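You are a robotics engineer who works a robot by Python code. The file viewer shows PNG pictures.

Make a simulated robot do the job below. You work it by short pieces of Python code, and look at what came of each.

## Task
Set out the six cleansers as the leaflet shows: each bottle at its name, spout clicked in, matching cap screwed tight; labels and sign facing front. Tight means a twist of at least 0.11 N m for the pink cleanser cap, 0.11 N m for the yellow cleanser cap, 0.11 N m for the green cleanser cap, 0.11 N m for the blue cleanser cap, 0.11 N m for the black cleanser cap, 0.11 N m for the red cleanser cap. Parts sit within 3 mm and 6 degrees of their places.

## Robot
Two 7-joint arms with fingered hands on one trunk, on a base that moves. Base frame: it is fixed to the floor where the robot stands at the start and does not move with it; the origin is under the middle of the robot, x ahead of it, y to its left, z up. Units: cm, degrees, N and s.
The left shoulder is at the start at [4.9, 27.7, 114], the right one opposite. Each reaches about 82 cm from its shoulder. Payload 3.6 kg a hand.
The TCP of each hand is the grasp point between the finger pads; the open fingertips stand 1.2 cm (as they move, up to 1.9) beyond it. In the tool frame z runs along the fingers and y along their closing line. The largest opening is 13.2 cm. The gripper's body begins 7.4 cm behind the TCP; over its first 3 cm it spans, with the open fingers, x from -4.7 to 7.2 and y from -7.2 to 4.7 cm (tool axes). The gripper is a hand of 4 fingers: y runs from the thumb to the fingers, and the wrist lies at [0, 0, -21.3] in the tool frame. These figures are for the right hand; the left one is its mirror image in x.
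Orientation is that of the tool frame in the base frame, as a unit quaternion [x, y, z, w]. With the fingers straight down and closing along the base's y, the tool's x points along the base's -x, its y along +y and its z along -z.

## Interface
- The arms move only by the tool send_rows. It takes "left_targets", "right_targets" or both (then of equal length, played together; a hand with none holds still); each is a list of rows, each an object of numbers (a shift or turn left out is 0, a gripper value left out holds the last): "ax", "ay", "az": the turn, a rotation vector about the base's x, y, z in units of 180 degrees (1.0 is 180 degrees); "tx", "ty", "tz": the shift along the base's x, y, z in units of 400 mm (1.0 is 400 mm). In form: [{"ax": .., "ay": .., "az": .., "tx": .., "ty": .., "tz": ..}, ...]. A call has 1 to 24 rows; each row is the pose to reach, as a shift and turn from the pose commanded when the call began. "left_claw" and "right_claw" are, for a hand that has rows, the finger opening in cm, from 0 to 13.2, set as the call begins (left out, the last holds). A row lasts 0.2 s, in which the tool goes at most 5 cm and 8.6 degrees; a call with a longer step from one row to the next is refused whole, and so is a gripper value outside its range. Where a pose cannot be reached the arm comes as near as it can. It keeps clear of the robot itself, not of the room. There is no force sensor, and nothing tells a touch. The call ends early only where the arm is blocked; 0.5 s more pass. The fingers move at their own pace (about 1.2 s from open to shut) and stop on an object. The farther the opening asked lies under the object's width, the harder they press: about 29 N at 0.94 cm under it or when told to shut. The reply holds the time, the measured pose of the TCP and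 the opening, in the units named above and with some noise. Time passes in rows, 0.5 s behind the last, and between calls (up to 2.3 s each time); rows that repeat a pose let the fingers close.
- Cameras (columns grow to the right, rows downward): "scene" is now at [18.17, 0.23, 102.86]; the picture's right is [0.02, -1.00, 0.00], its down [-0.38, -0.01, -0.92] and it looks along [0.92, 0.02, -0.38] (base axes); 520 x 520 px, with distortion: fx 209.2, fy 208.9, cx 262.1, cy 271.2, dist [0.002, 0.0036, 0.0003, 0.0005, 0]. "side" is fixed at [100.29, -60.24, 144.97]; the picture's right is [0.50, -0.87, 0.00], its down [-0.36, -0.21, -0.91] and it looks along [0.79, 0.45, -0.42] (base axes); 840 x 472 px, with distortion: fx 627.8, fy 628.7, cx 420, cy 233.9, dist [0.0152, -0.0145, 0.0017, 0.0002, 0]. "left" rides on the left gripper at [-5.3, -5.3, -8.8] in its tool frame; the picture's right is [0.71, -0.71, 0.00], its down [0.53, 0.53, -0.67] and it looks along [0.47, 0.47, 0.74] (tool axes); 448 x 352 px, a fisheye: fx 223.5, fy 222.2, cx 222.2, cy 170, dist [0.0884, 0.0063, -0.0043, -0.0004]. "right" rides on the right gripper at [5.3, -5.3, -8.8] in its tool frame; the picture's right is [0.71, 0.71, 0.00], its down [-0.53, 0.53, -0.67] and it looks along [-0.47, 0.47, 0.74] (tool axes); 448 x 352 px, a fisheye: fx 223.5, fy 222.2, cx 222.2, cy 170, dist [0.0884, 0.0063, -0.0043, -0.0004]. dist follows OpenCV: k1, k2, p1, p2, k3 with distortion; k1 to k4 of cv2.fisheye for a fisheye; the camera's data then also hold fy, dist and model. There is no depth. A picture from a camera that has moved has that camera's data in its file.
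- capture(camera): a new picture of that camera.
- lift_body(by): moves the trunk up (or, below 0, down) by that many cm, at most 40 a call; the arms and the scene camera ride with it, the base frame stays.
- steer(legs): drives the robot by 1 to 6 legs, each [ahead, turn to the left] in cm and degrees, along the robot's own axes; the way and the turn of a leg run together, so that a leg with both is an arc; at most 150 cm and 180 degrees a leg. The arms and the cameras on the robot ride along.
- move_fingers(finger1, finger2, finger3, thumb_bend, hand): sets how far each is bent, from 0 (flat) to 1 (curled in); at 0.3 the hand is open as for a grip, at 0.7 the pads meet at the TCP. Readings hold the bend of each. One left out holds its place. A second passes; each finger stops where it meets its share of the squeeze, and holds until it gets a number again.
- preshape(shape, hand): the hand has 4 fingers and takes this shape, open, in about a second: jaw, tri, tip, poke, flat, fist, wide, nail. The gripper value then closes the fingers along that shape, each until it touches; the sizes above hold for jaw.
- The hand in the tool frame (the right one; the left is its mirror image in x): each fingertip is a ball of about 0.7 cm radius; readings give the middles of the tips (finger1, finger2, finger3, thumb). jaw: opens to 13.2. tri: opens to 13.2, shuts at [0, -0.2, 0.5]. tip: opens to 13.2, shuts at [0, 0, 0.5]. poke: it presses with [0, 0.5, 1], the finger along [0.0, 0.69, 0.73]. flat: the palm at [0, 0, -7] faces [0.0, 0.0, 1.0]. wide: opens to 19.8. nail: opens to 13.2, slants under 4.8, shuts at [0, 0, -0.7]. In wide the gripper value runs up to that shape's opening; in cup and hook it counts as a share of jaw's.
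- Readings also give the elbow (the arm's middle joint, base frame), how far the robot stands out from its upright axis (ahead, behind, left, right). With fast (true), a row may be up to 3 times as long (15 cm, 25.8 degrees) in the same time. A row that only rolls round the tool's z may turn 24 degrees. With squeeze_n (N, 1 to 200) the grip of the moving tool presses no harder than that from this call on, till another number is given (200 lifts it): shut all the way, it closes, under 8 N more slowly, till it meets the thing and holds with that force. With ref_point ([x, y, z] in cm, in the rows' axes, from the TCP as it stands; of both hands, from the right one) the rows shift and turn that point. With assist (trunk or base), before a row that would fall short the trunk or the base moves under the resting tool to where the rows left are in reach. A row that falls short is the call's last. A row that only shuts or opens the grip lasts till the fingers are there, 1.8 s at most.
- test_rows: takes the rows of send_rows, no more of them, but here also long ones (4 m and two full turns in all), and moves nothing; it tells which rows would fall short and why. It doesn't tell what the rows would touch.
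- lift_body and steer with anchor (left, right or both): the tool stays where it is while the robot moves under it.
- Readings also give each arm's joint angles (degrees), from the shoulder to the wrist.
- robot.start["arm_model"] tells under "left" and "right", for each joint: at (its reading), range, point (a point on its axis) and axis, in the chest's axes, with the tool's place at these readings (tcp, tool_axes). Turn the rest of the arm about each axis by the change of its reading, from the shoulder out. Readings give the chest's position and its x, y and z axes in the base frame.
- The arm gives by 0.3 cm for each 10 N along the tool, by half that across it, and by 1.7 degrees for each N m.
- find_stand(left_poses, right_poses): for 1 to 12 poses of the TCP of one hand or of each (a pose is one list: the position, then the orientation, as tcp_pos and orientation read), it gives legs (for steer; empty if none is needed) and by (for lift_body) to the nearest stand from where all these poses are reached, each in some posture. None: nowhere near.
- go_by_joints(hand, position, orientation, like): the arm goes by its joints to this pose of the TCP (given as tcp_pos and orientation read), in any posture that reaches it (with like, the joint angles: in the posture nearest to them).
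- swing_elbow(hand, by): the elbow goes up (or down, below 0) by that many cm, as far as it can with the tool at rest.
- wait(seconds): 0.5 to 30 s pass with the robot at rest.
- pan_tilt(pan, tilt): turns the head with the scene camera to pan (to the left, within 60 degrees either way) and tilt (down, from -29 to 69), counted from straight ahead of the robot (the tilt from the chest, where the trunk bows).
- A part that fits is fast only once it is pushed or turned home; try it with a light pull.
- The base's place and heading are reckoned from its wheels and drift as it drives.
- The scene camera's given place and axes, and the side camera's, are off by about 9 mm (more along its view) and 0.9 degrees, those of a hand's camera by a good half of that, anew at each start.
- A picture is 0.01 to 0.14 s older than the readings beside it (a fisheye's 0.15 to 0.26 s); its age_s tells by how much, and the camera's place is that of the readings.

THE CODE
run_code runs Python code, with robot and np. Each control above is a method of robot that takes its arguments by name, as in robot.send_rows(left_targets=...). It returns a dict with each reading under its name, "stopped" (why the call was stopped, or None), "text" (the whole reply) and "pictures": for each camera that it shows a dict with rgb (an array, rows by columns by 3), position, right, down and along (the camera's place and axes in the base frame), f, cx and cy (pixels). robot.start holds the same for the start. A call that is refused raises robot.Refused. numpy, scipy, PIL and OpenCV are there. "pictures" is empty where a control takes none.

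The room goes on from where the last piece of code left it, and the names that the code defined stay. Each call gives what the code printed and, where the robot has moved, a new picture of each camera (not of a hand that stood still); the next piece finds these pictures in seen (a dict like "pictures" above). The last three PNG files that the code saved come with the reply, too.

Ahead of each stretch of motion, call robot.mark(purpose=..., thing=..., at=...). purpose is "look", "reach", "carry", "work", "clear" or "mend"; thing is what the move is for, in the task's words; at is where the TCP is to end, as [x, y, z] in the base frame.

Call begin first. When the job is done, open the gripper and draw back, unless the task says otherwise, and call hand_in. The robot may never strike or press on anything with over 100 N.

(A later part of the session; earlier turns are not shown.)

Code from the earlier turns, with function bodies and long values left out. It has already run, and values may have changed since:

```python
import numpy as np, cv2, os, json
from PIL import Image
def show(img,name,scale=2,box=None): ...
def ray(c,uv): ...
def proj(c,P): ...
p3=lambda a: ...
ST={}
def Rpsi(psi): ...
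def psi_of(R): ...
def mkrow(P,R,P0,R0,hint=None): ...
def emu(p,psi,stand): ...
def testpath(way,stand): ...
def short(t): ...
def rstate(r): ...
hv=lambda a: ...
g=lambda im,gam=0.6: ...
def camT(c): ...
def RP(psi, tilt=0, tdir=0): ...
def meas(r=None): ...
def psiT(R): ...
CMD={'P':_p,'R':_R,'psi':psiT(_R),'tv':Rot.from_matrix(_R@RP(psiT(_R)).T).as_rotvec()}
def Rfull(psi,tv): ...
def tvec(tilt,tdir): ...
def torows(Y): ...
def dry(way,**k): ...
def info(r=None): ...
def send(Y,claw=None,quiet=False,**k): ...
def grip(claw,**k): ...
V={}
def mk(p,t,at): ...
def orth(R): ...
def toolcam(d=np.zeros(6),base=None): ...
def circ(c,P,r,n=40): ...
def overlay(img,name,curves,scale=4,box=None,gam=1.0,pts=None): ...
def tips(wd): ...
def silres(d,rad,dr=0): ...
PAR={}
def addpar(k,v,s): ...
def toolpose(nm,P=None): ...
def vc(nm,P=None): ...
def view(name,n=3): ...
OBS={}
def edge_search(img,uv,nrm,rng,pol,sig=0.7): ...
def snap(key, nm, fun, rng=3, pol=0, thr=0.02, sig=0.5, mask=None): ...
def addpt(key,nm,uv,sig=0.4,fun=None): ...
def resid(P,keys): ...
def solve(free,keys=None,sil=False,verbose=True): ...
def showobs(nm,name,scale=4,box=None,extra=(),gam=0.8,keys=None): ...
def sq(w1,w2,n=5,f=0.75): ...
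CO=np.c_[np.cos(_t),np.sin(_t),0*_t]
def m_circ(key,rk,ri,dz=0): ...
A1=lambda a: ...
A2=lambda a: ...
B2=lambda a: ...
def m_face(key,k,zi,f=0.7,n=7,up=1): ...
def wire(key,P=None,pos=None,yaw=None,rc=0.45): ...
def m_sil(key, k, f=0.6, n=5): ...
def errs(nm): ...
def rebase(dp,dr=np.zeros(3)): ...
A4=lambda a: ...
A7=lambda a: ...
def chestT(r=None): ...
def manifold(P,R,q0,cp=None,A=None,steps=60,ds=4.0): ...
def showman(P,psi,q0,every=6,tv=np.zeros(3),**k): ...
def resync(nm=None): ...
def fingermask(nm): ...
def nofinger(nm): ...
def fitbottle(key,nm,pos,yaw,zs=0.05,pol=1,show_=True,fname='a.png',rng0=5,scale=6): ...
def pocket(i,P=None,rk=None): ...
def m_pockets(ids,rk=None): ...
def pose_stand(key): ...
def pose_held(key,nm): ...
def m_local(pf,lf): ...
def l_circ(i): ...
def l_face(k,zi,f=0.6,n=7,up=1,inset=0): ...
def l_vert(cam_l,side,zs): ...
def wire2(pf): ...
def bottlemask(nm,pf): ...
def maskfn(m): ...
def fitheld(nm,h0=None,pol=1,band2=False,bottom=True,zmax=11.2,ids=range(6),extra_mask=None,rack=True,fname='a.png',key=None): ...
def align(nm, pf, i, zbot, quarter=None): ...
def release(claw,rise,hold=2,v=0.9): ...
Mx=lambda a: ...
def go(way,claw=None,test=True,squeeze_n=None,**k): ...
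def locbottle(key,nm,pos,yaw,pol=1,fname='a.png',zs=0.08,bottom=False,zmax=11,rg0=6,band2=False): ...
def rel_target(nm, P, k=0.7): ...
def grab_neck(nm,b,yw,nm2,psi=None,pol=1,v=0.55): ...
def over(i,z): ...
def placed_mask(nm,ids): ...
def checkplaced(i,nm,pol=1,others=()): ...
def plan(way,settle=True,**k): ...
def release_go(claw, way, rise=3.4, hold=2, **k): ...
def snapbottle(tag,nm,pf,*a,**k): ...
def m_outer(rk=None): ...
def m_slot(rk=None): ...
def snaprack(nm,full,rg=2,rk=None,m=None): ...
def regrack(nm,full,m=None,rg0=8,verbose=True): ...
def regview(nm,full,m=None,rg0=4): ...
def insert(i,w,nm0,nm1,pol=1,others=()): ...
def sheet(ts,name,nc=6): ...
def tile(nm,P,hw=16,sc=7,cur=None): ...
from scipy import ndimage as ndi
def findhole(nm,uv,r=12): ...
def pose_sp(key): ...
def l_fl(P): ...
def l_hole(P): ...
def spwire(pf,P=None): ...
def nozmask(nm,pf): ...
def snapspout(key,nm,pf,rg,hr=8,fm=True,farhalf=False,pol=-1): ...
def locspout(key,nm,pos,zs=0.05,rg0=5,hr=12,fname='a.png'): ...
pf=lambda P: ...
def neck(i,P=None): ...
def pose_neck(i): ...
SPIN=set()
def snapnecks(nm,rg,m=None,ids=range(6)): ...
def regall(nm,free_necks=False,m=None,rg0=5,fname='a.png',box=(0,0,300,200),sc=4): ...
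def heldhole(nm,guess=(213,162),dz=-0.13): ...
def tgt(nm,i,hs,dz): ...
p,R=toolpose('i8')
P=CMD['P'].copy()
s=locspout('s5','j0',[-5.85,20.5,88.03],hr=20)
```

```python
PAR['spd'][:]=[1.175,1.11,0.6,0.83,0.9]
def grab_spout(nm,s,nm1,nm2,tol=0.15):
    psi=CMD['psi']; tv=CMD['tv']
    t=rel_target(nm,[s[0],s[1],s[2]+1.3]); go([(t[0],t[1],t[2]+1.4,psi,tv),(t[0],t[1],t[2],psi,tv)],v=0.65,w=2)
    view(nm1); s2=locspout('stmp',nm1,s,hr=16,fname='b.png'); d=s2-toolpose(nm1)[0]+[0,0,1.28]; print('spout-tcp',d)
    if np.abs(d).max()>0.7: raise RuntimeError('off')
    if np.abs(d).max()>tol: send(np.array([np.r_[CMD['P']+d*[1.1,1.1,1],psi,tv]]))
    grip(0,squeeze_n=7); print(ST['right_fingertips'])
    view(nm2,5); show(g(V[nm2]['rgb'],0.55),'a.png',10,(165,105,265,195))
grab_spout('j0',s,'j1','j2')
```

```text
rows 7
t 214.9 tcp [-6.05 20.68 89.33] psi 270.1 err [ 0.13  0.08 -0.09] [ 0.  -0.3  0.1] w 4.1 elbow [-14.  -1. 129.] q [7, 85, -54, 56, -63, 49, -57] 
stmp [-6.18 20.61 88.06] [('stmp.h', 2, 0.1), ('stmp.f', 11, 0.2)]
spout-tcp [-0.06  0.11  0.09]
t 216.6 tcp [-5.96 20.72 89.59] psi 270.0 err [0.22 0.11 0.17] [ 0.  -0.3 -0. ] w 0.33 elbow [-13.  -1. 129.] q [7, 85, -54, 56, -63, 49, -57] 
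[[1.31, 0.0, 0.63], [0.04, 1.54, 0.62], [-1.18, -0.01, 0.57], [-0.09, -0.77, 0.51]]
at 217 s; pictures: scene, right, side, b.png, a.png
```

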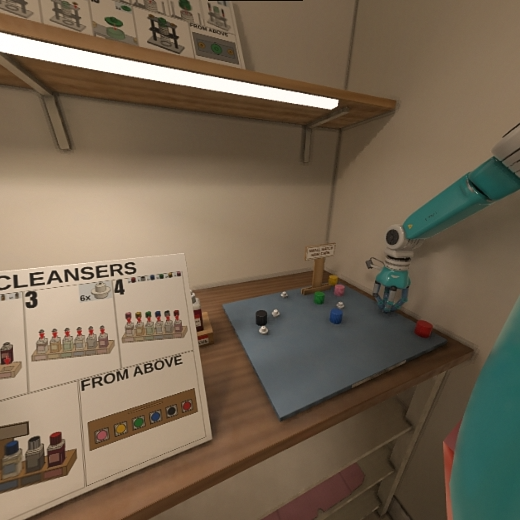

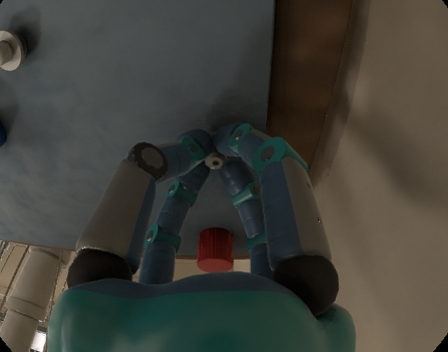

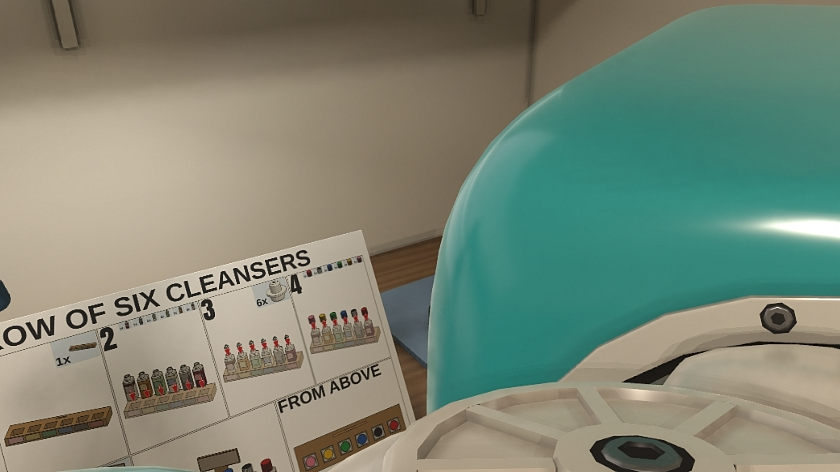

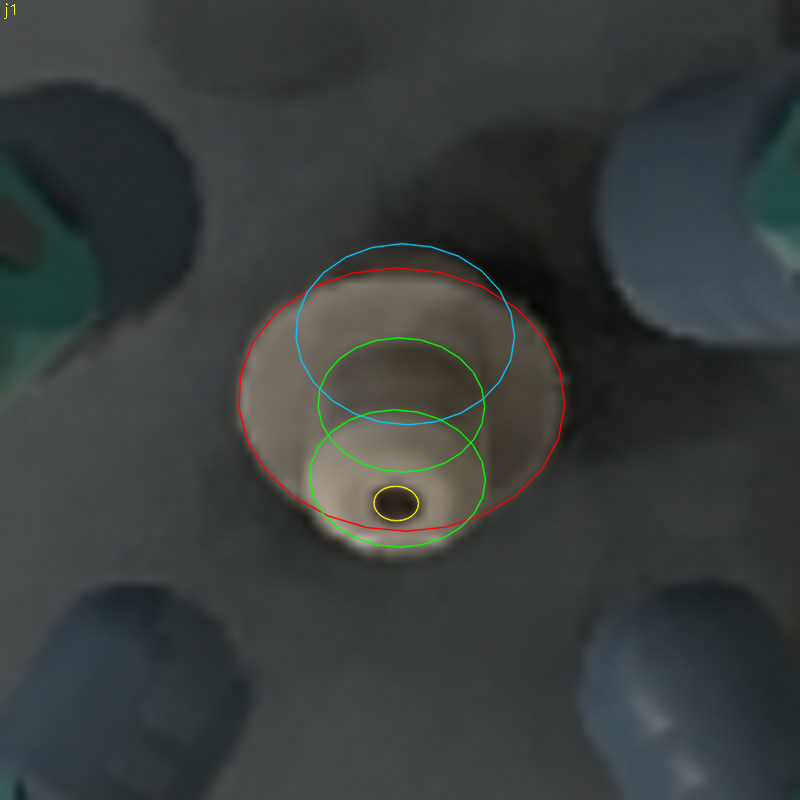

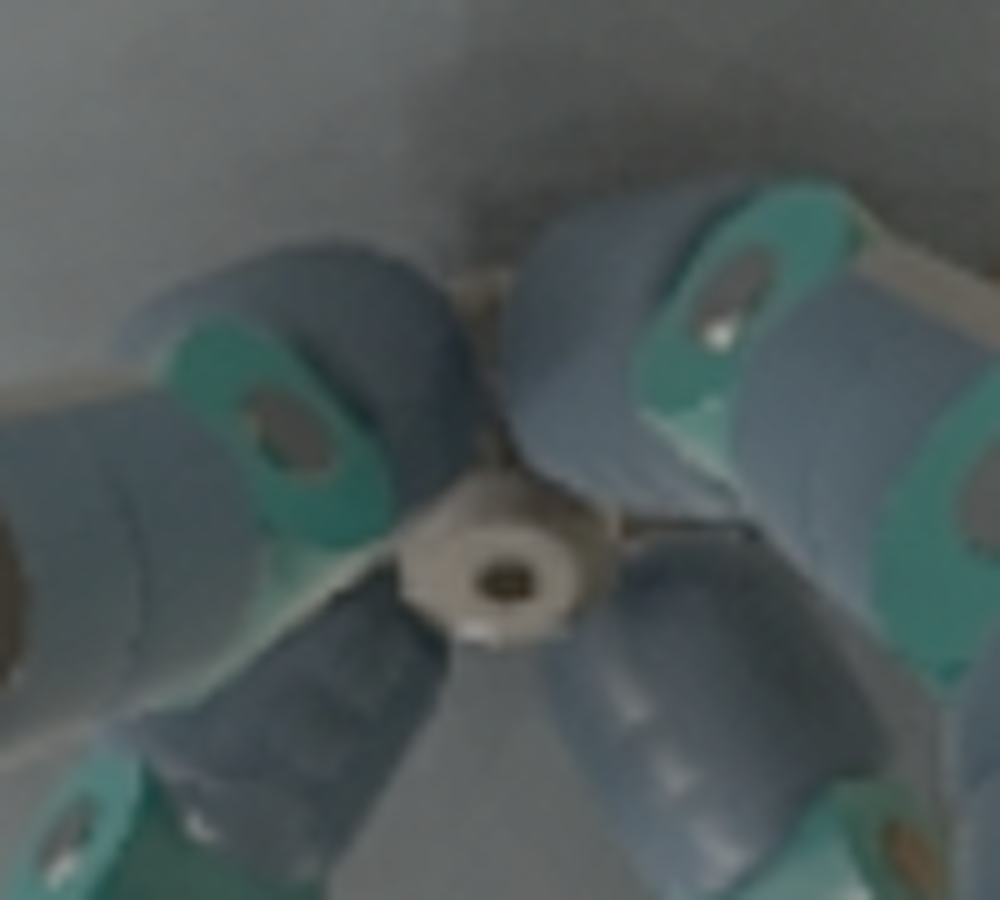

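```python
def heldhole(nm,dz=-0.13):
    c=vc(nm); im=ndi.gaussian_filter(c['rgb'].astype(float).mean(2),0.6); big=ndi.minimum_filter(ndi.maximum_filter(im,6),6)
    ring=np.zeros((9,9)); yy,xx=np.mgrid[-4:5,-4:5]; ring=(np.abs(np.hypot(xx,yy*1.15)-4)<0.6)
    sc_=ndi.minimum_filter(im,footprint=ring)-im; box=sc_[152:174,202:224]; j,i=np.unravel_index(box.argmax(),box.shape); y,x=152+j,202+i
    w_=np.clip(np.median(im[y-4:y+5,x-4:x+5][ring])-im[y-3:y+4,x-3:x+4],0,None); w_=np.clip(w_-0.3*w_.max(),0,None); cy,cx=ndi.center_of_mass(w_); uv=np.array([x-3+cx,y-3+cy])
    p,R=toolpose(nm); q=c['position']; d=ray(c,uv); a=R[:,2]; t=((p-dz*a-q)@a)/(d@a); h=q+t*d-p; print('hole',uv.round(1),round(box.max()),'rel tcp',h); return h
for nm in ('i3','i7','i8','j2'): heldhole(nm)
P=CMD['P']; p4=pocket(4)
mk('carry','spout',(p4[0],p4[1],100.3))
go([(P[0],P[1],P[2]+1.6,270),(P[0]-2,P[1]+0.3,94,270),(-28,24.5,100.5,270),(-56,30.3,104.4,270),(p4[0]-0.2,p4[1]-0.15,103.2,270)],v=3.5,vs=0.6)
view('j3',5); print(ST['right_fingertips']); regall('j3',True,box=(0,0,340,200)); h=heldhole('j3'); p,R=toolpose('j3'); print('neck-tcp',neck(4)-p)
show(g(V['j3']['rgb'],0.7),'b.png',7,(150,70,330,200))
```

```text
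hole [216.  162.3] 90 rel tcp [ 0.26 -0.06 -0.13]
hole [215.9 162.8] 82 rel tcp [ 0.25 -0.1  -0.13]
hole [216.1 162.4] 80 rel tcp [ 0.26 -0.07 -0.13]
hole [215.3 162.7] 32 rel tcp [ 0.22 -0.1  -0.13]
rows 25
t 222.6 tcp [-67.44  31.25 103.07] psi 270.1 err [ 0.16  0.09 -0.13] [-0.  -0.2  0.1] w 0.29 elbow [-45.  13. 128.] q [68, 35, -61, 54, -105, 86, 12] 
[[1.31, 0.0, 0.63], [0.03, 1.36, 0.59], [-1.18, -0.01, 0.57], [0.02, -0.7, 0.61]]
j3 view [ 0.06  0.18 -0.1  -0.   -0.01 -0.01] [('outer', 18, 0.1), ('slot', 12, 0.2), ('n1', 16, 0.3), ('n2', 22, 0.3), ('n3', 8, 0.1), ('n4', 17, 0.3)]
[[0.0, -0.0, -0.0], [-0.05, 0.03, 0.01], [-0.03, -0.01, 0.0], [-0.03, -0.04, 0.02], [0.05, 0.0, -0.0], [0.0, 0.0, 0.0]]
hole [217. 163.] 111 rel tcp [ 0.31 -0.12 -0.13]
neck-tcp [ 0.23  0.08 -4.19]
at 223 s; pictures: scene, right, side, a.png, b.png
```

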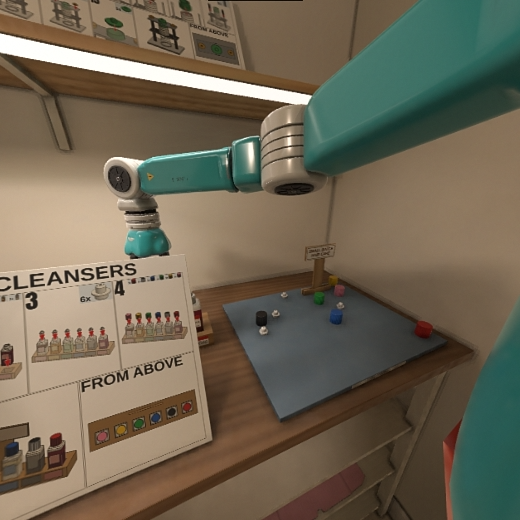

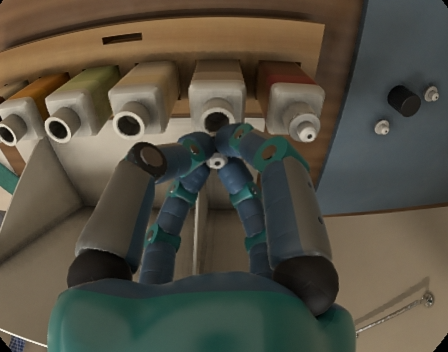

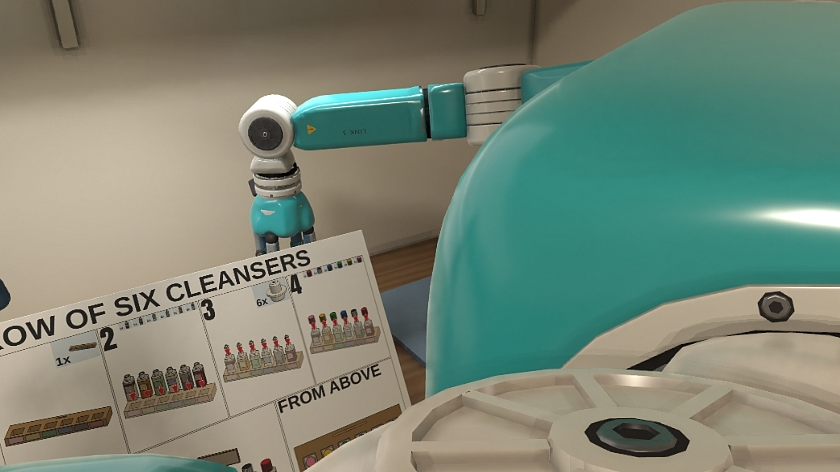

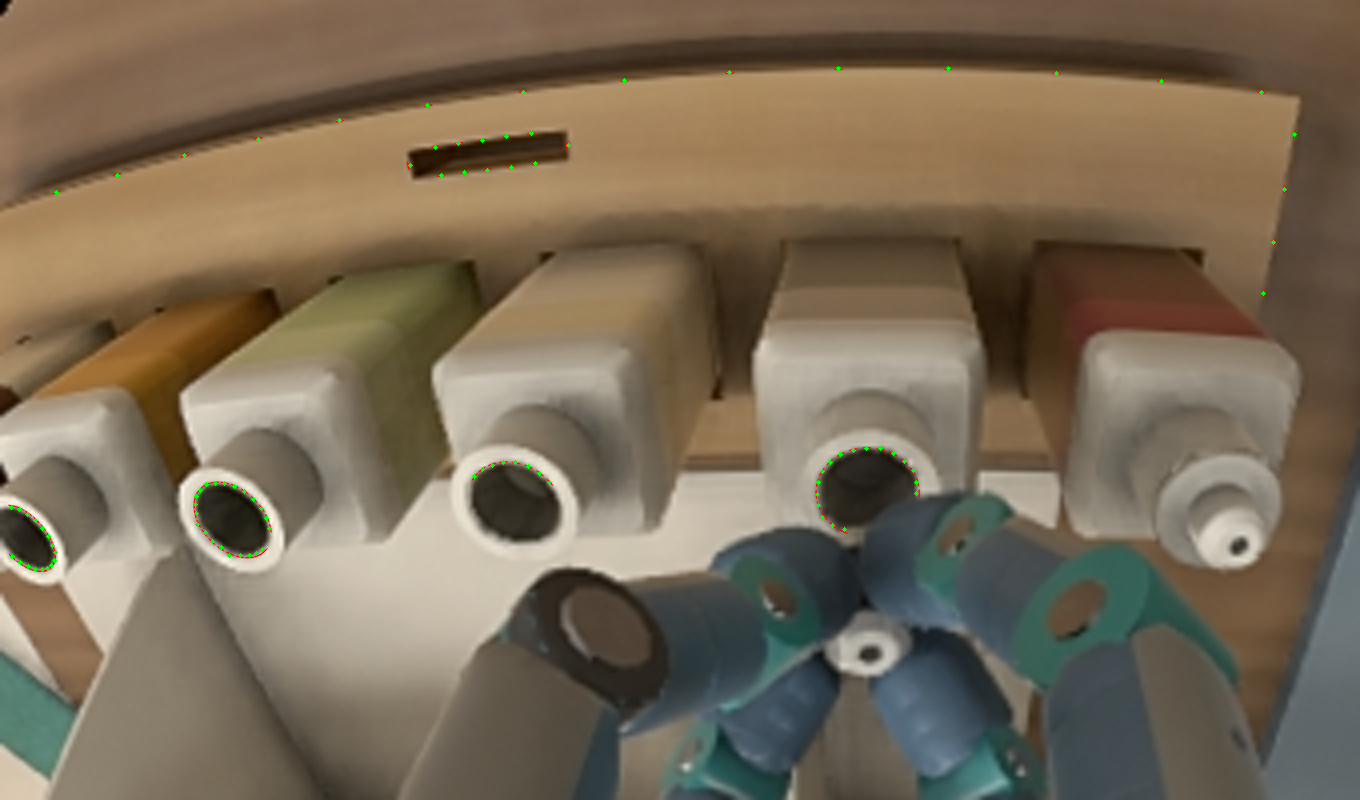

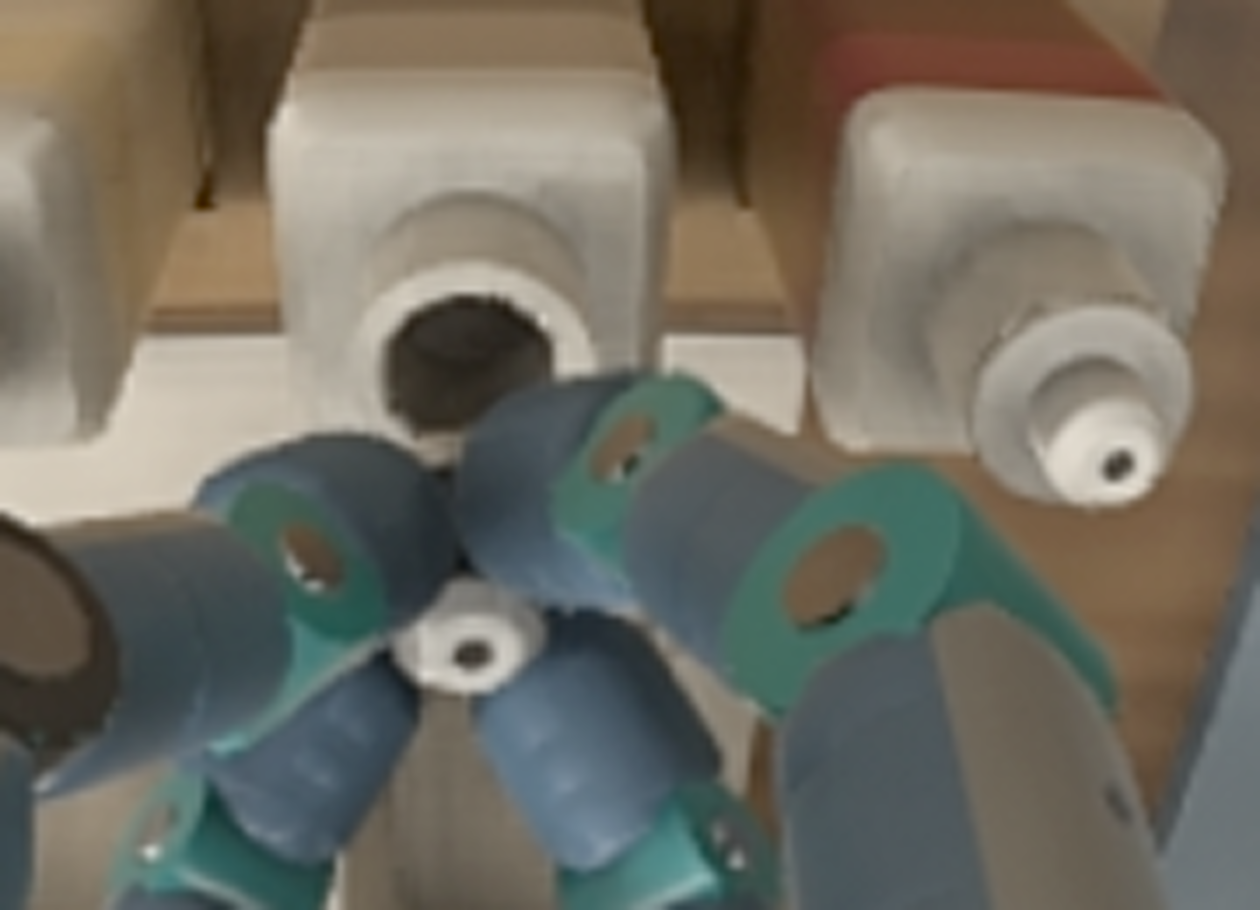

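```python
addpar('fh',[0.2],[0.2])
def pose_seated(i): return lambda P:(neck(i,P)+[0,0,P['fh'][0]],np.eye(3))
pf=pose_seated(5); snapspout('q5','j3',pf,2.5,hr=14,farhalf=True,pol=0); solve(['fh','N5'],[('j3','q5.h')])
Image.fromarray(tile('j3',neck(5),hw=32,sc=12,cur=spwire(pf))).save('b.png')
def to_mouth(nm,i,nm1,nm2,psi=None):
    psi=CMD['psi']; tv=CMD['tv']
    hs=heldhole(nm)[:2]*0.9; t=tgt(nm,i,hs,2.42)
    go([(t[0],t[1],t[2]+0.7,psi,tv),(t[0],t[1],t[2],psi,tv)],v=0.6,w=2)
    view(nm1,4); regall(nm1,fname=None); hs=heldhole(nm1)[:2]*0.9; d=neck(i)-toolpose(nm1)[0]-[hs[0],hs[1],0]; print('neck-plug',d)
    if np.abs(d[:2]).max()>0.08:
        t=tgt(nm1,i,hs,2.25); t[2]=min(t[2],CMD['P'][2]); go([(t[0],t[1],t[2],psi,tv)],v=0.3,w=2,nmin=2)
        view(nm2,4); regall(nm2,fname=None); hs=heldhole(nm2)[:2]*0.9; d=neck(i)-toolpose(nm2)[0]-[hs[0],hs[1],0]; print('neck-plug',d); nm1=nm2
    show(g(V[nm1]['rgb'],0.6),'a.png',10,(165,85,265,185)); return d
d=to_mouth('j3',4,'j4','j5')
```

```text
fh [0.327] +- [0.08]
  N5 [-0.044, -0.051, 0.005] +- [0.04, 0.05, 0.04]
  rms {'j3/q5.h': (2, 0.12)}
hole [217. 163.] 111 rel tcp [ 0.31 -0.12 -0.13]
rows 6
t 223.8 tcp [-67.72  31.41 101.25] psi 270.1 err [-0.06  0.07 -0.18] [-0.  -0.2  0.1] w 0.29 elbow [-46.  13. 127.] q [67, 33, -61, 51, -106, 84, 11] 
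j4 view [ 0.05  0.25  0.15  0.08  0.01 -0.02] [('outer', 18, 0.1), ('slot', 12, 0.2), ('n1', 6, 0.1), ('n2', 24, 0.3), ('n4', 5, 0.3)]
hole [217. 163.] 112 rel tcp [ 0.31 -0.12 -0.13]
neck-plug [ 0.03 -0.08 -2.66]
rows 3
t 224.7 tcp [-67.65  31.34 101.02] psi 270.1 err [-0.01  0.08 -0.  ] [ 0.  -0.3  0.1] w 0.29 elbow [-46.  13. 127.] q [67, 33, -61, 51, -106, 84, 11] 
j5 view [-0.02  0.33  0.08  0.01  0.02 -0.11] [('outer', 18, 0.1), ('slot', 12, 0.3), ('n2', 24, 0.4)]
hole [217. 163.] 108 rel tcp [ 0.31 -0.12 -0.13]
neck-plug [ 0.01 -0.03 -2.17]
at 225 s; pictures: scene, right, side, b.png, a.png
```

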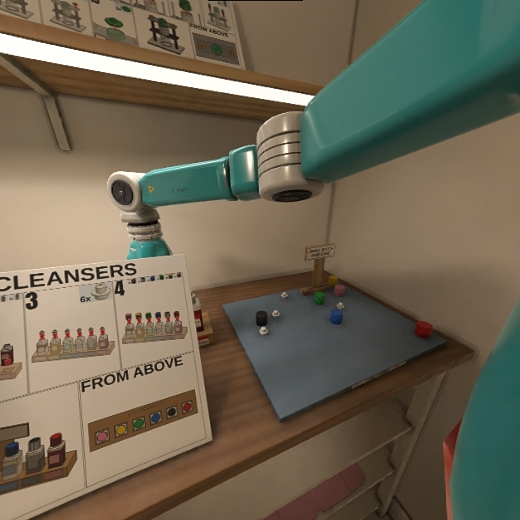

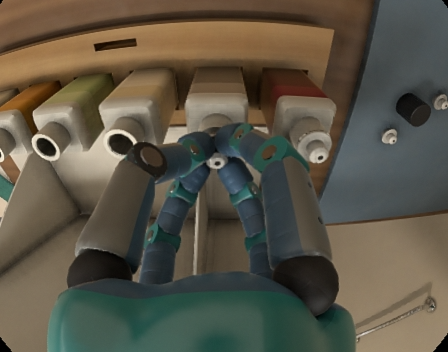

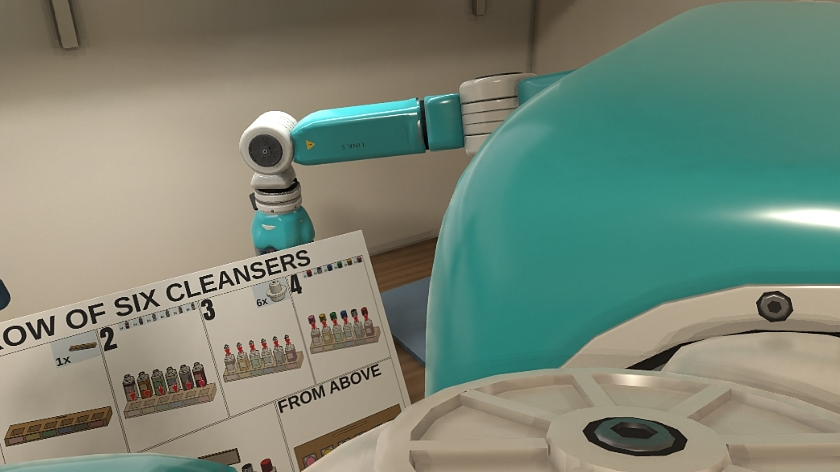

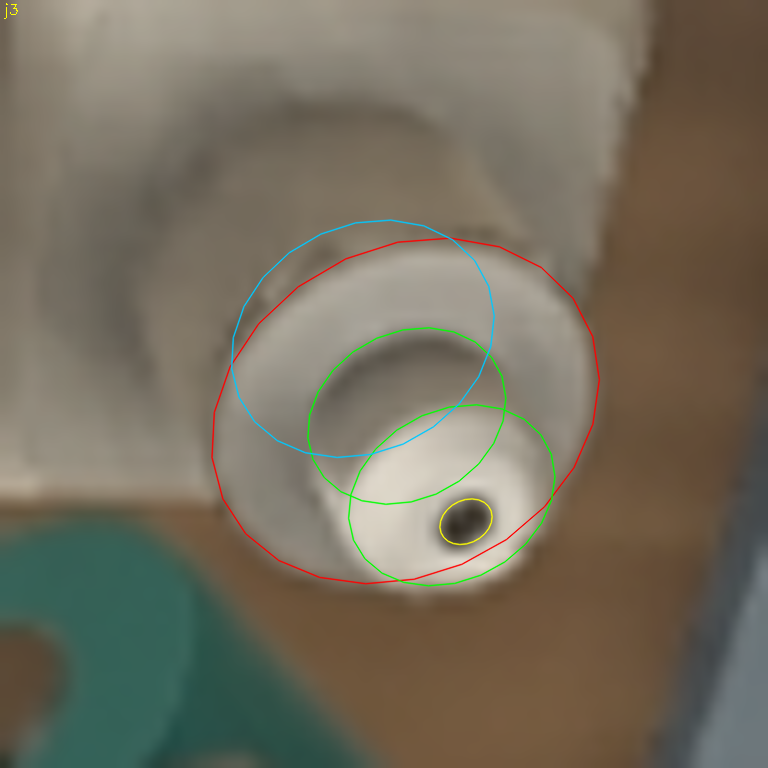

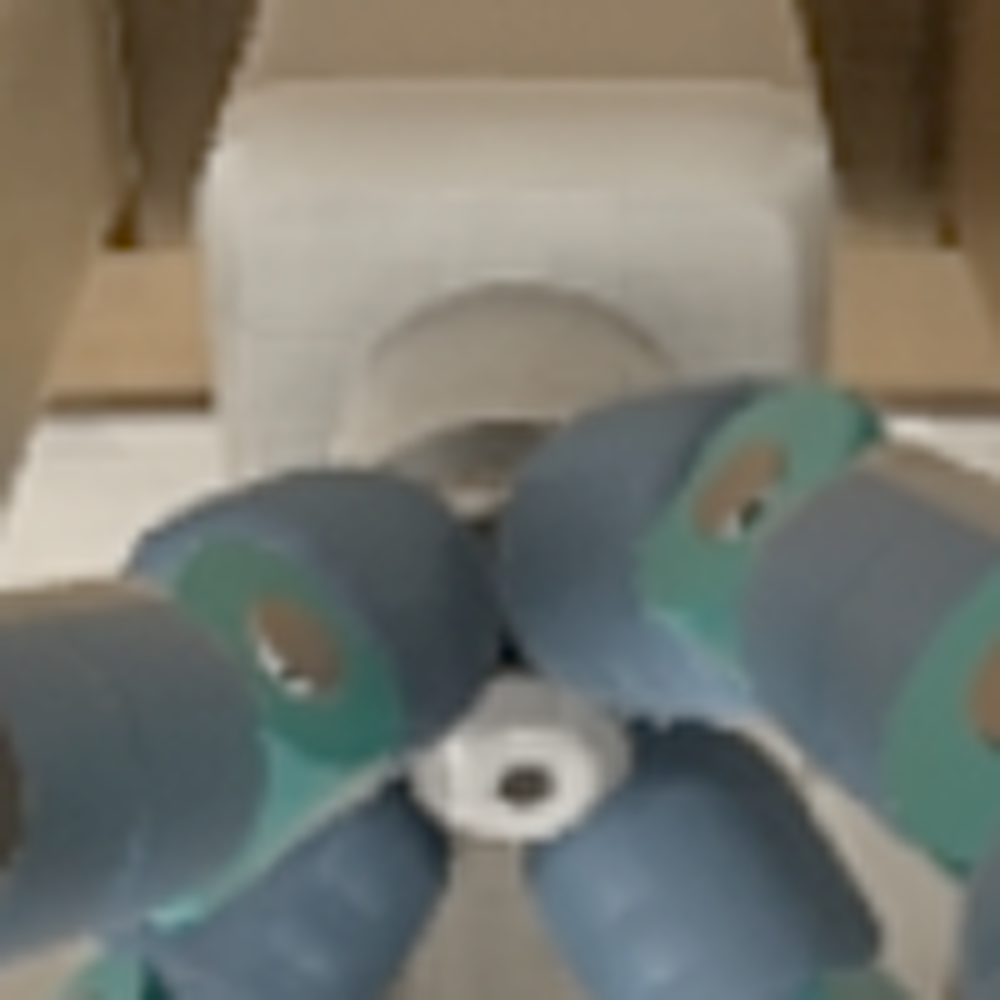

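```python
def bandy(nm):
    im=V[nm]['rgb'].astype(float).mean(2)[:,206:226].mean(1); d=np.diff(ndi.gaussian_filter1d(im,0.7)); j=85+np.argmax(d[85:104]); k=np.arange(-1,2); return j+0.5+0.5*(d[j-1]-d[j+1])/(d[j-1]-2*d[j]+d[j+1])
def click(i,d,pre,dxy=(0,0)):
    psi=CMD['psi']; tv=CMD['tv']; P=CMD['P'].copy(); mk('work','spout',(P[0],P[1],P[2]-1.0))
    go([(P[0]+dxy[0],P[1]+dxy[1],P[2]+d[2]+1.32,psi,tv)],v=0.28,w=2)
    nm=pre+'a'; view(nm,3); regall(nm,fname=None); heldhole(nm); e=neck(i)-toolpose(nm)[0]; print('neck-tcp',e,'band',bandy(nm))
    show(g(V[nm]['rgb'],0.6),'a.png',10,(165,85,265,185))
    if e[2]<-1.78: raise RuntimeError('not in?')
    P=CMD['P'].copy(); go([(P[0],P[1],P[2]-0.6+min(0,e[2]+1.5),psi,tv)],v=0.3,w=2)
    nm=pre+'b'; view(nm,3); regall(nm,fname=None); heldhole(nm); e=neck(i)-toolpose(nm)[0]; b0=bandy(nm); print('neck-tcp',e,'band',b0); zc=meas()[0][2]
    P=CMD['P'].copy(); go([(P[0],P[1],zc+0.85,psi,tv)],v=0.45,w=2)
    nm=pre+'c'; view(nm,3); regall(nm,fname=None); heldhole(nm); e2=neck(i)-toolpose(nm)[0]; b1=bandy(nm); print('neck-tcp',e2,'band',b1,'rose',e[2]-e2[2],'band shift',b1-b0)
    show(g(V[nm]['rgb'],0.6),'b.png',10,(165,85,265,185)); return zc,e[2]-e2[2],b1-b0
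print([bandy(n) for n in ('i5','i6','i7','i8')])
zc,rose,bs=click(4,d,'j6',(0,-0.05))
```

```text
[np.float64(90.50475400912619), np.float64(95.61228535004433), np.float64(95.69665643259847), np.float64(95.60930148680947)]
rows 6
t 226.0 tcp [-67.5   31.37 100.62] psi 270.1 err [0.13 0.16 0.44] [ 0.1 -0.3  0.1] w 0.3 elbow [-46.  13. 126.] q [67, 33, -62, 50, -106, 83, 11] 
j6a view [ 0.06  0.16  0.02 -0.02  0.02 -0.  ] [('outer', 17, 0.1), ('slot', 12, 0.2), ('n2', 24, 0.4)]
hole [216.1 162.7] 93 rel tcp [ 0.26 -0.09 -0.13]
neck-tcp [ 0.26 -0.09 -1.65] band 95.62740703127336
rows 5
t 227.1 tcp [-67.57  31.44 100.47] psi 269.8 err [0.06 0.23 1.05] [ 0.4 -0.3 -0.2] w 0.38 elbow [-46.  13. 126.] q [67, 32, -62, 50, -106, 83, 10] 
j6b view [-0.03  0.06 -0.   -0.02  0.04 -0.  ] [('outer', 17, 0.1), ('slot', 12, 0.3), ('n2', 24, 0.4)]
hole [215.9 162.8] 96 rel tcp [ 0.25 -0.1  -0.13]
neck-tcp [ 0.29 -0.13 -1.59] band 95.90482902390241
rows 7
t 228.6 tcp [-67.5   31.36 101.19] psi 270.0 err [ 0.13  0.15 -0.13] [ 0.  -0.3 -0. ] w 0.35 elbow [-45.  13. 126.] q [67, 33, -62, 52, -106, 84, 11] 
j6c view [-0.05  0.19 -0.17 -0.    0.11  0.07] [('outer', 18, 0.1), ('slot', 12, 0.2), ('n2', 24, 0.4), ('n4', 2, 1.8)]
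hole [215.6 162.6] 83 rel tcp [ 0.23 -0.09 -0.13]
neck-tcp [ 0.29 -0.05 -2.15] band 95.57797748475465 rose 0.558337820782782 band shift -0.32685153914775356
at 229 s; pictures: scene, side, a.png, b.png
```

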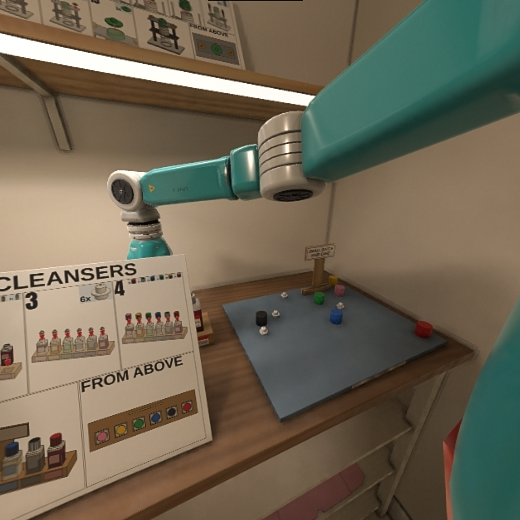

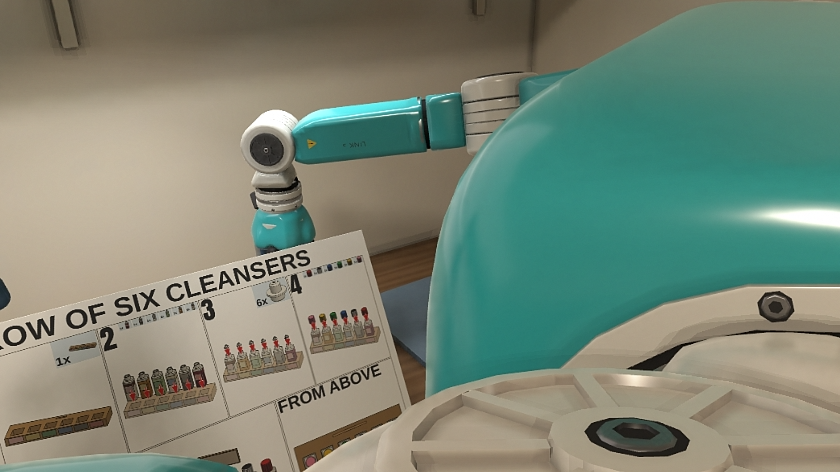

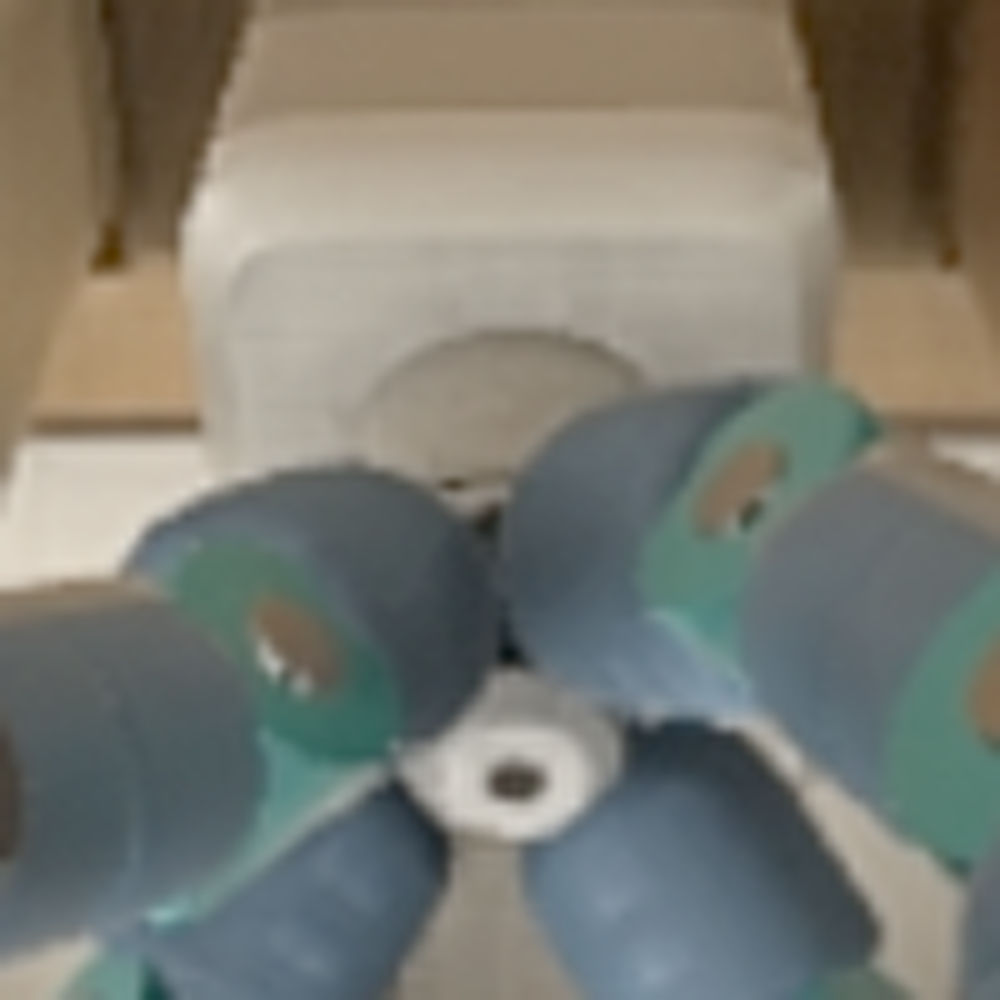

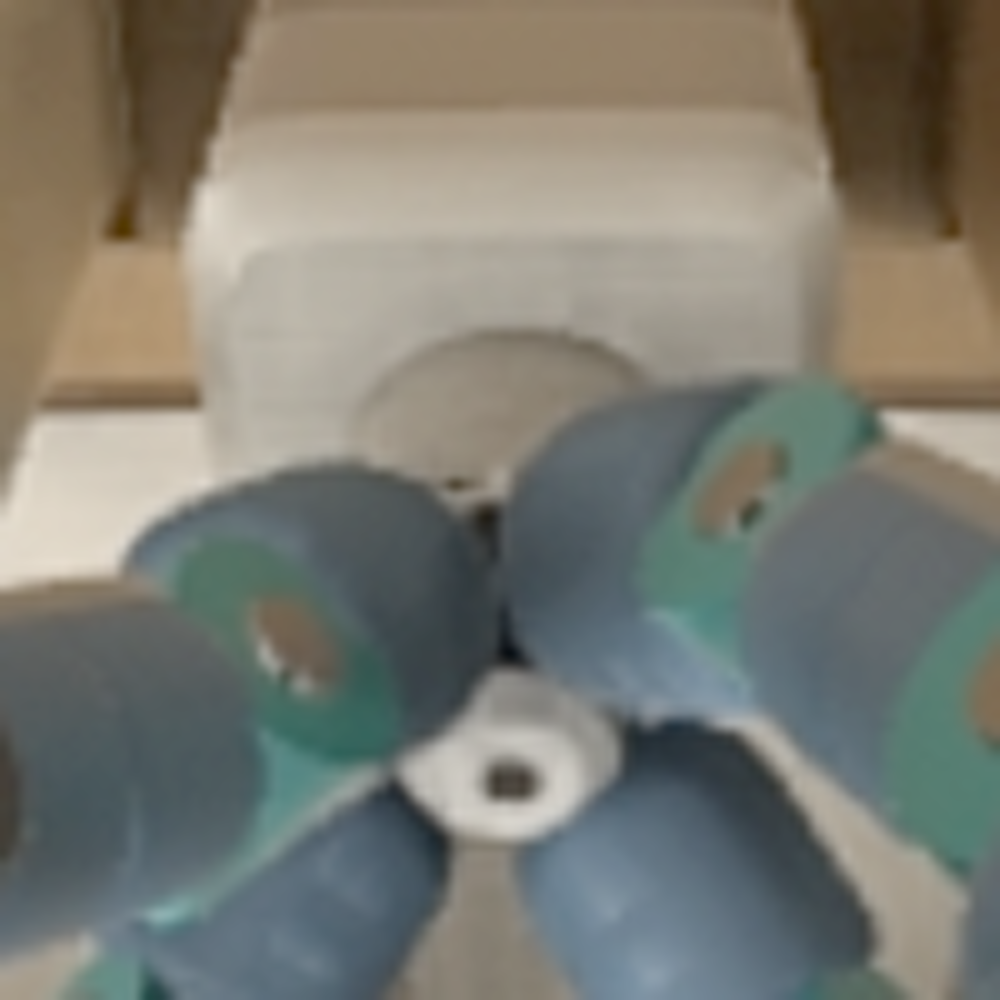

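```python
s=locspout('s4','j0',[-17.4,27.4,88.03],hr=20,fname='b.png')
def setback(zc):
    P=CMD['P'].copy(); go([(P[0],P[1],zc+0.08,CMD['psi'],CMD['tv'])],v=0.4,w=2,settle=False)
setback(zc); SPIN.add(4)
mk('reach','spout',(s[0],s[1],89.3))
release_go(4.2,[(-56,30,103,270),(-35,28,99,270),(s[0]-2.5,s[1],94,270),(s[0],s[1],92.2,270)],v=3.4,rise=2.6)
view('k0'); s=locspout('s4','k0',[s[0],s[1],88.03],hr=20)
```

```text
s4 [-17.29  27.44  88.  ] [('s4.h', 2, 0.1), ('s4.f', 11, 0.3)]
rows 2
t 229.5 tcp [-67.58  31.4  100.44] psi 270.0 err [ 0.05  0.19 -0.11] [ 0.1 -0.1 -0. ] w 0.35 elbow [-45.  13. 126.] q [67, 33, -62, 51, -106, 83, 11] 
rows 23
t 235.4 tcp [-17.13  27.42  92.08] psi 270.0 err [ 0.15 -0.02 -0.12] [ 0.1 -0.1 -0. ] w 4.16 elbow [-16.   2. 128.] q [21, 82, -53, 64, -81, 58, -36] 
s4 [-16.96  27.75  88.01] [('s4.h', 2, 0.2), ('s4.f', 8, 0.3)]
at 235 s; pictures: scene, right, side, b.png, a.png
```

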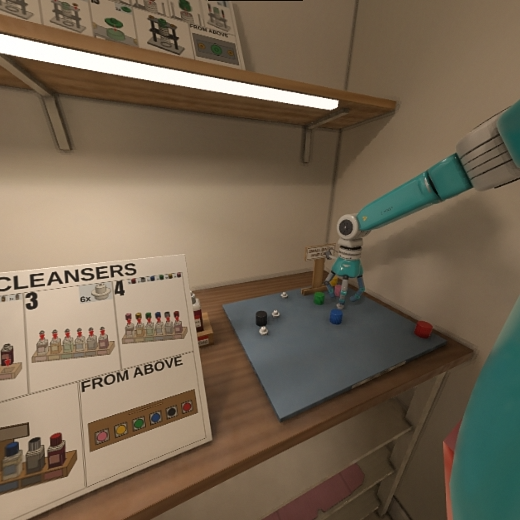

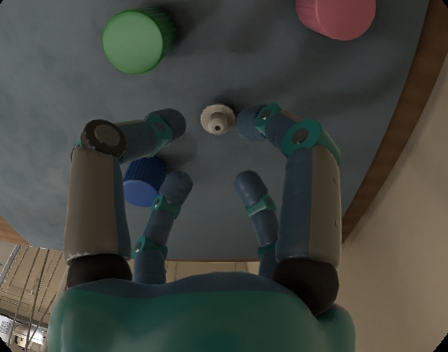

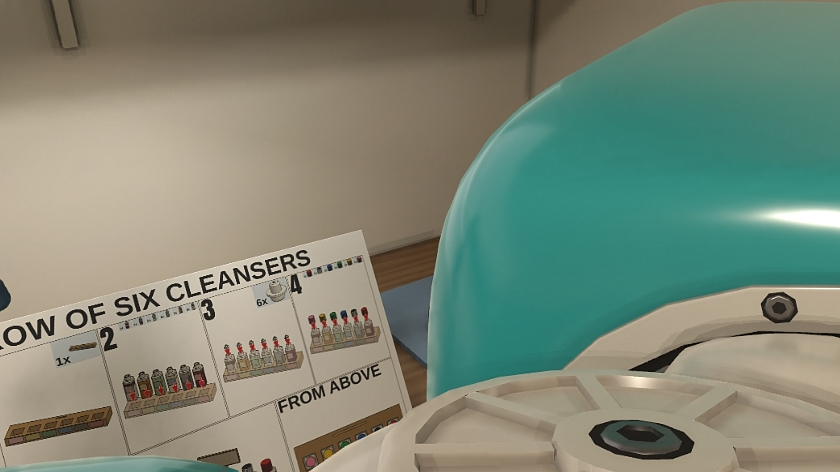

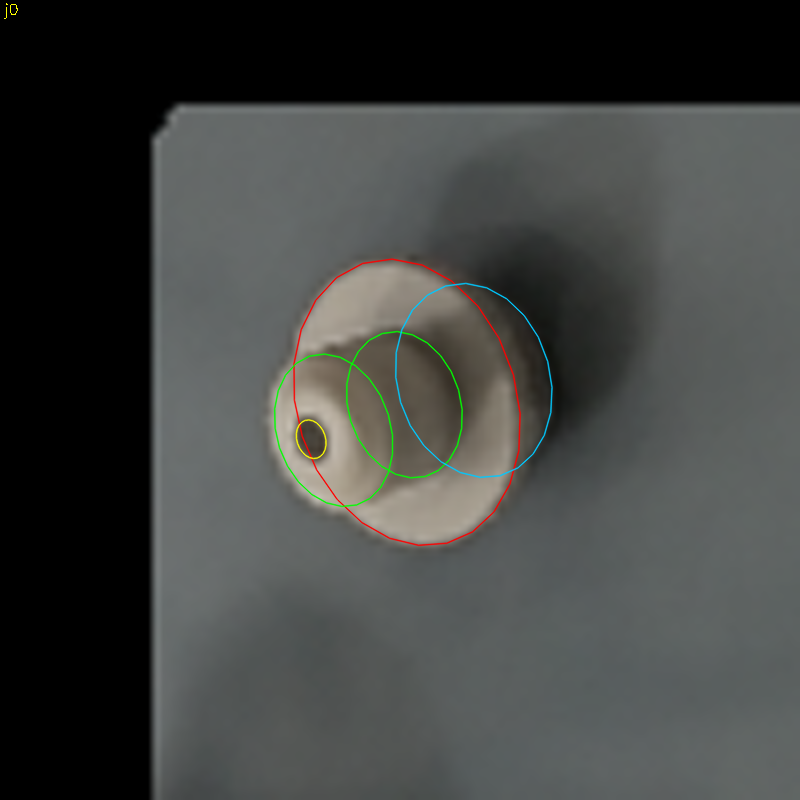

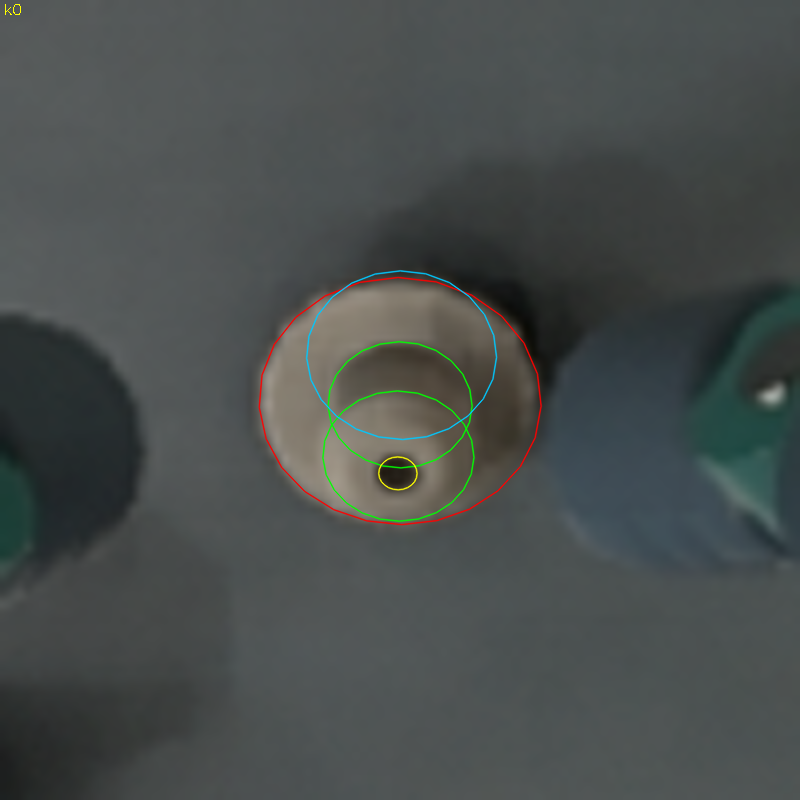

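```python
addpar('capd',[1.6,3.0,1.5],[.2,.4,.2])   # side radius, height, top radius
def pose_cap(key): return lambda P:(P[key][:3],np.eye(3))   # origin: middle of the top
def capwire(pf,P=None):
    P=P or PAR; p,R=pf(P); d=P['capd']; C=np.r_[CO,CO[:1]]
    return [(p+(C*d[2])@R.T,0),(p+(C*d[0]-[0,0,0.1])@R.T,1),(p+(C*d[0]-[0,0,d[1]])@R.T,2)]
def colmask(nm,col):
    im=V[nm]['rgb'].astype(float); R_,G,B=im[...,0],im[...,1],im[...,2]; S=im.sum(2)+20
    return {'green':(G-(R_+B)/2)/S*6,'blue':(B-R_)/S*3.2-0.25,'red':(R_-G)/S*2.2+0.05,'pink':(R_-G)/S*5+0.1,'yellow':((R_+G)/2-B)/S*3.3+0.1,'black':1.35-im.mean(2)/55}[col]
def sil_pts(nm,pf,P,n=36):
    c=vc(nm,P); p,R=pf(P); d=P['capd']; a=np.linspace(0,2*np.pi,72,endpoint=False); C=np.c_[np.cos(a),np.sin(a),0*a]
    X=np.r_[p+(C*d[2])@R.T,p+(C*d[0]-[0,0,0.1])@R.T,p+(C*d[0]-[0,0,d[1]])@R.T]; return X,proj(c,X)
def snapcap(key,nm,pf,col,rg,m=None,thr=0.03):
    # silhouette points of the cap, snapped in a colour image
    c=vc(nm); p,R=pf(PAR); cl=R.T@(c['position']-p); a0=np.arctan2(cl[1],cl[0]); dd=np.hypot(cl[0],cl[1]); r=PAR['capd'][0]
    al=np.arccos(min(1,r/dd)) if dd>r else 0
    top=a0+np.linspace(al+0.1,2*np.pi-al-0.1,18); bot=a0+np.linspace(-al+0.1,al-0.1,10) if al>0.3 else np.zeros(0); zs=np.linspace(0.4,2.7,5) if al>0.3 else np.zeros(0)
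    ang=np.r_[top,bot,np.full(len(zs),a0+al),np.full(len(zs),a0-al)]; kind=np.r_[np.zeros(len(top)),np.ones(len(bot)),np.full(2*len(zs),2)]; zz=np.r_[np.zeros(len(top)+len(bot)),zs,zs]
    O=np.c_[np.cos(ang),np.sin(ang),0*ang]; Tn=np.where((kind==2)[:,None],[0,0,1.],np.c_[-np.sin(ang),np.cos(ang),0*ang])
    def lf(P):
        d=P['capd']; rr=np.where(kind==0,d[0]-0.04,d[0]); z=np.where(kind==0,0.04,np.where(kind==1,d[1],zz)); return O*rr[:,None]-np.c_[0*z,0*z,z],O,Tn
    keep=V[nm]['rgb']; V[nm]['rgb']=np.repeat((np.clip(colmask(nm,col),-0.2,1)*150+60)[...,None],3,2).astype(np.uint8)
    try: n=snap(key+'.s',nm,m_local(pf,lf),rg,-1,thr=thr,mask=maskfn(fingermask(nm) if m is None else m),sig=0.6)
    finally: V[nm]['rgb']=keep
    return n
CP={'green':(-21.5,33),'blue':(-23.3,22.7),'pink':(-11.1,35.8),'red':(-6,10.2),'black':(-43.5,29.7),'yellow':(-7.4,43.5)}
CV={'green':['k0','h2'],'blue':['h0','g1','g2','k0'],'pink':['k0'],'red':['j0','j2','h0'],'black':['h3','h5','i3']}
for col in CV:
    for nm in CV[col]: addpar('c'+col+nm,np.r_[CP[col],90.1],[1,1,0.03])
for rg in (12,6,3,2):
    ks=[];fr=[]
    for col in CV:
        for nm in CV[col]:
            snapcap(col,nm,pose_cap('c'+col+nm),col,rg); ks.append((nm,col+'.s')); fr.append('c'+col+nm)
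    solve(fr+(['capd'] if rg<5 else []),ks,verbose=False)
print(PAR['capd'])
for col in CV: print(col,[(nm,PAR['c'+col+nm].round(2).tolist(),len(OBS[(nm,col+'.s')][2])) for nm in CV[col]])
sheet([tile(nm,PAR['c'+col+nm]-[0,0,1.4],hw=44,sc=3,cur=capwire(pose_cap('c'+col+nm))) for col in CV for nm in CV[col]],'a.png',5)
```

```text
[1.62 3.14 1.5 ]
green [('k0', [-21.05, 33.27, 90.11], 38), ('h2', [-21.5, 33.0, 90.1], 0)]
blue [('h0', [-22.7, 22.44, 90.09], 30), ('g1', [-23.0, 22.27, 90.11], 32), ('g2', [-23.18, 22.37, 90.11], 26), ('k0', [-23.02, 22.56, 90.08], 23)]
pink [('k0', [-10.83, 35.15, 90.11], 21)]
red [('j0', [-6.14, 8.91, 90.09], 38), ('j2', [-6.24, 8.96, 90.09], 20), ('h0', [-5.63, 9.31, 90.09], 38)]
black [('h3', [-43.1, 29.9, 90.11], 38), ('h5', [-43.07, 29.88, 90.11], 38), ('i3', [-43.18, 29.98, 90.1], 38)]
at 235 s; pictures: a.png
```

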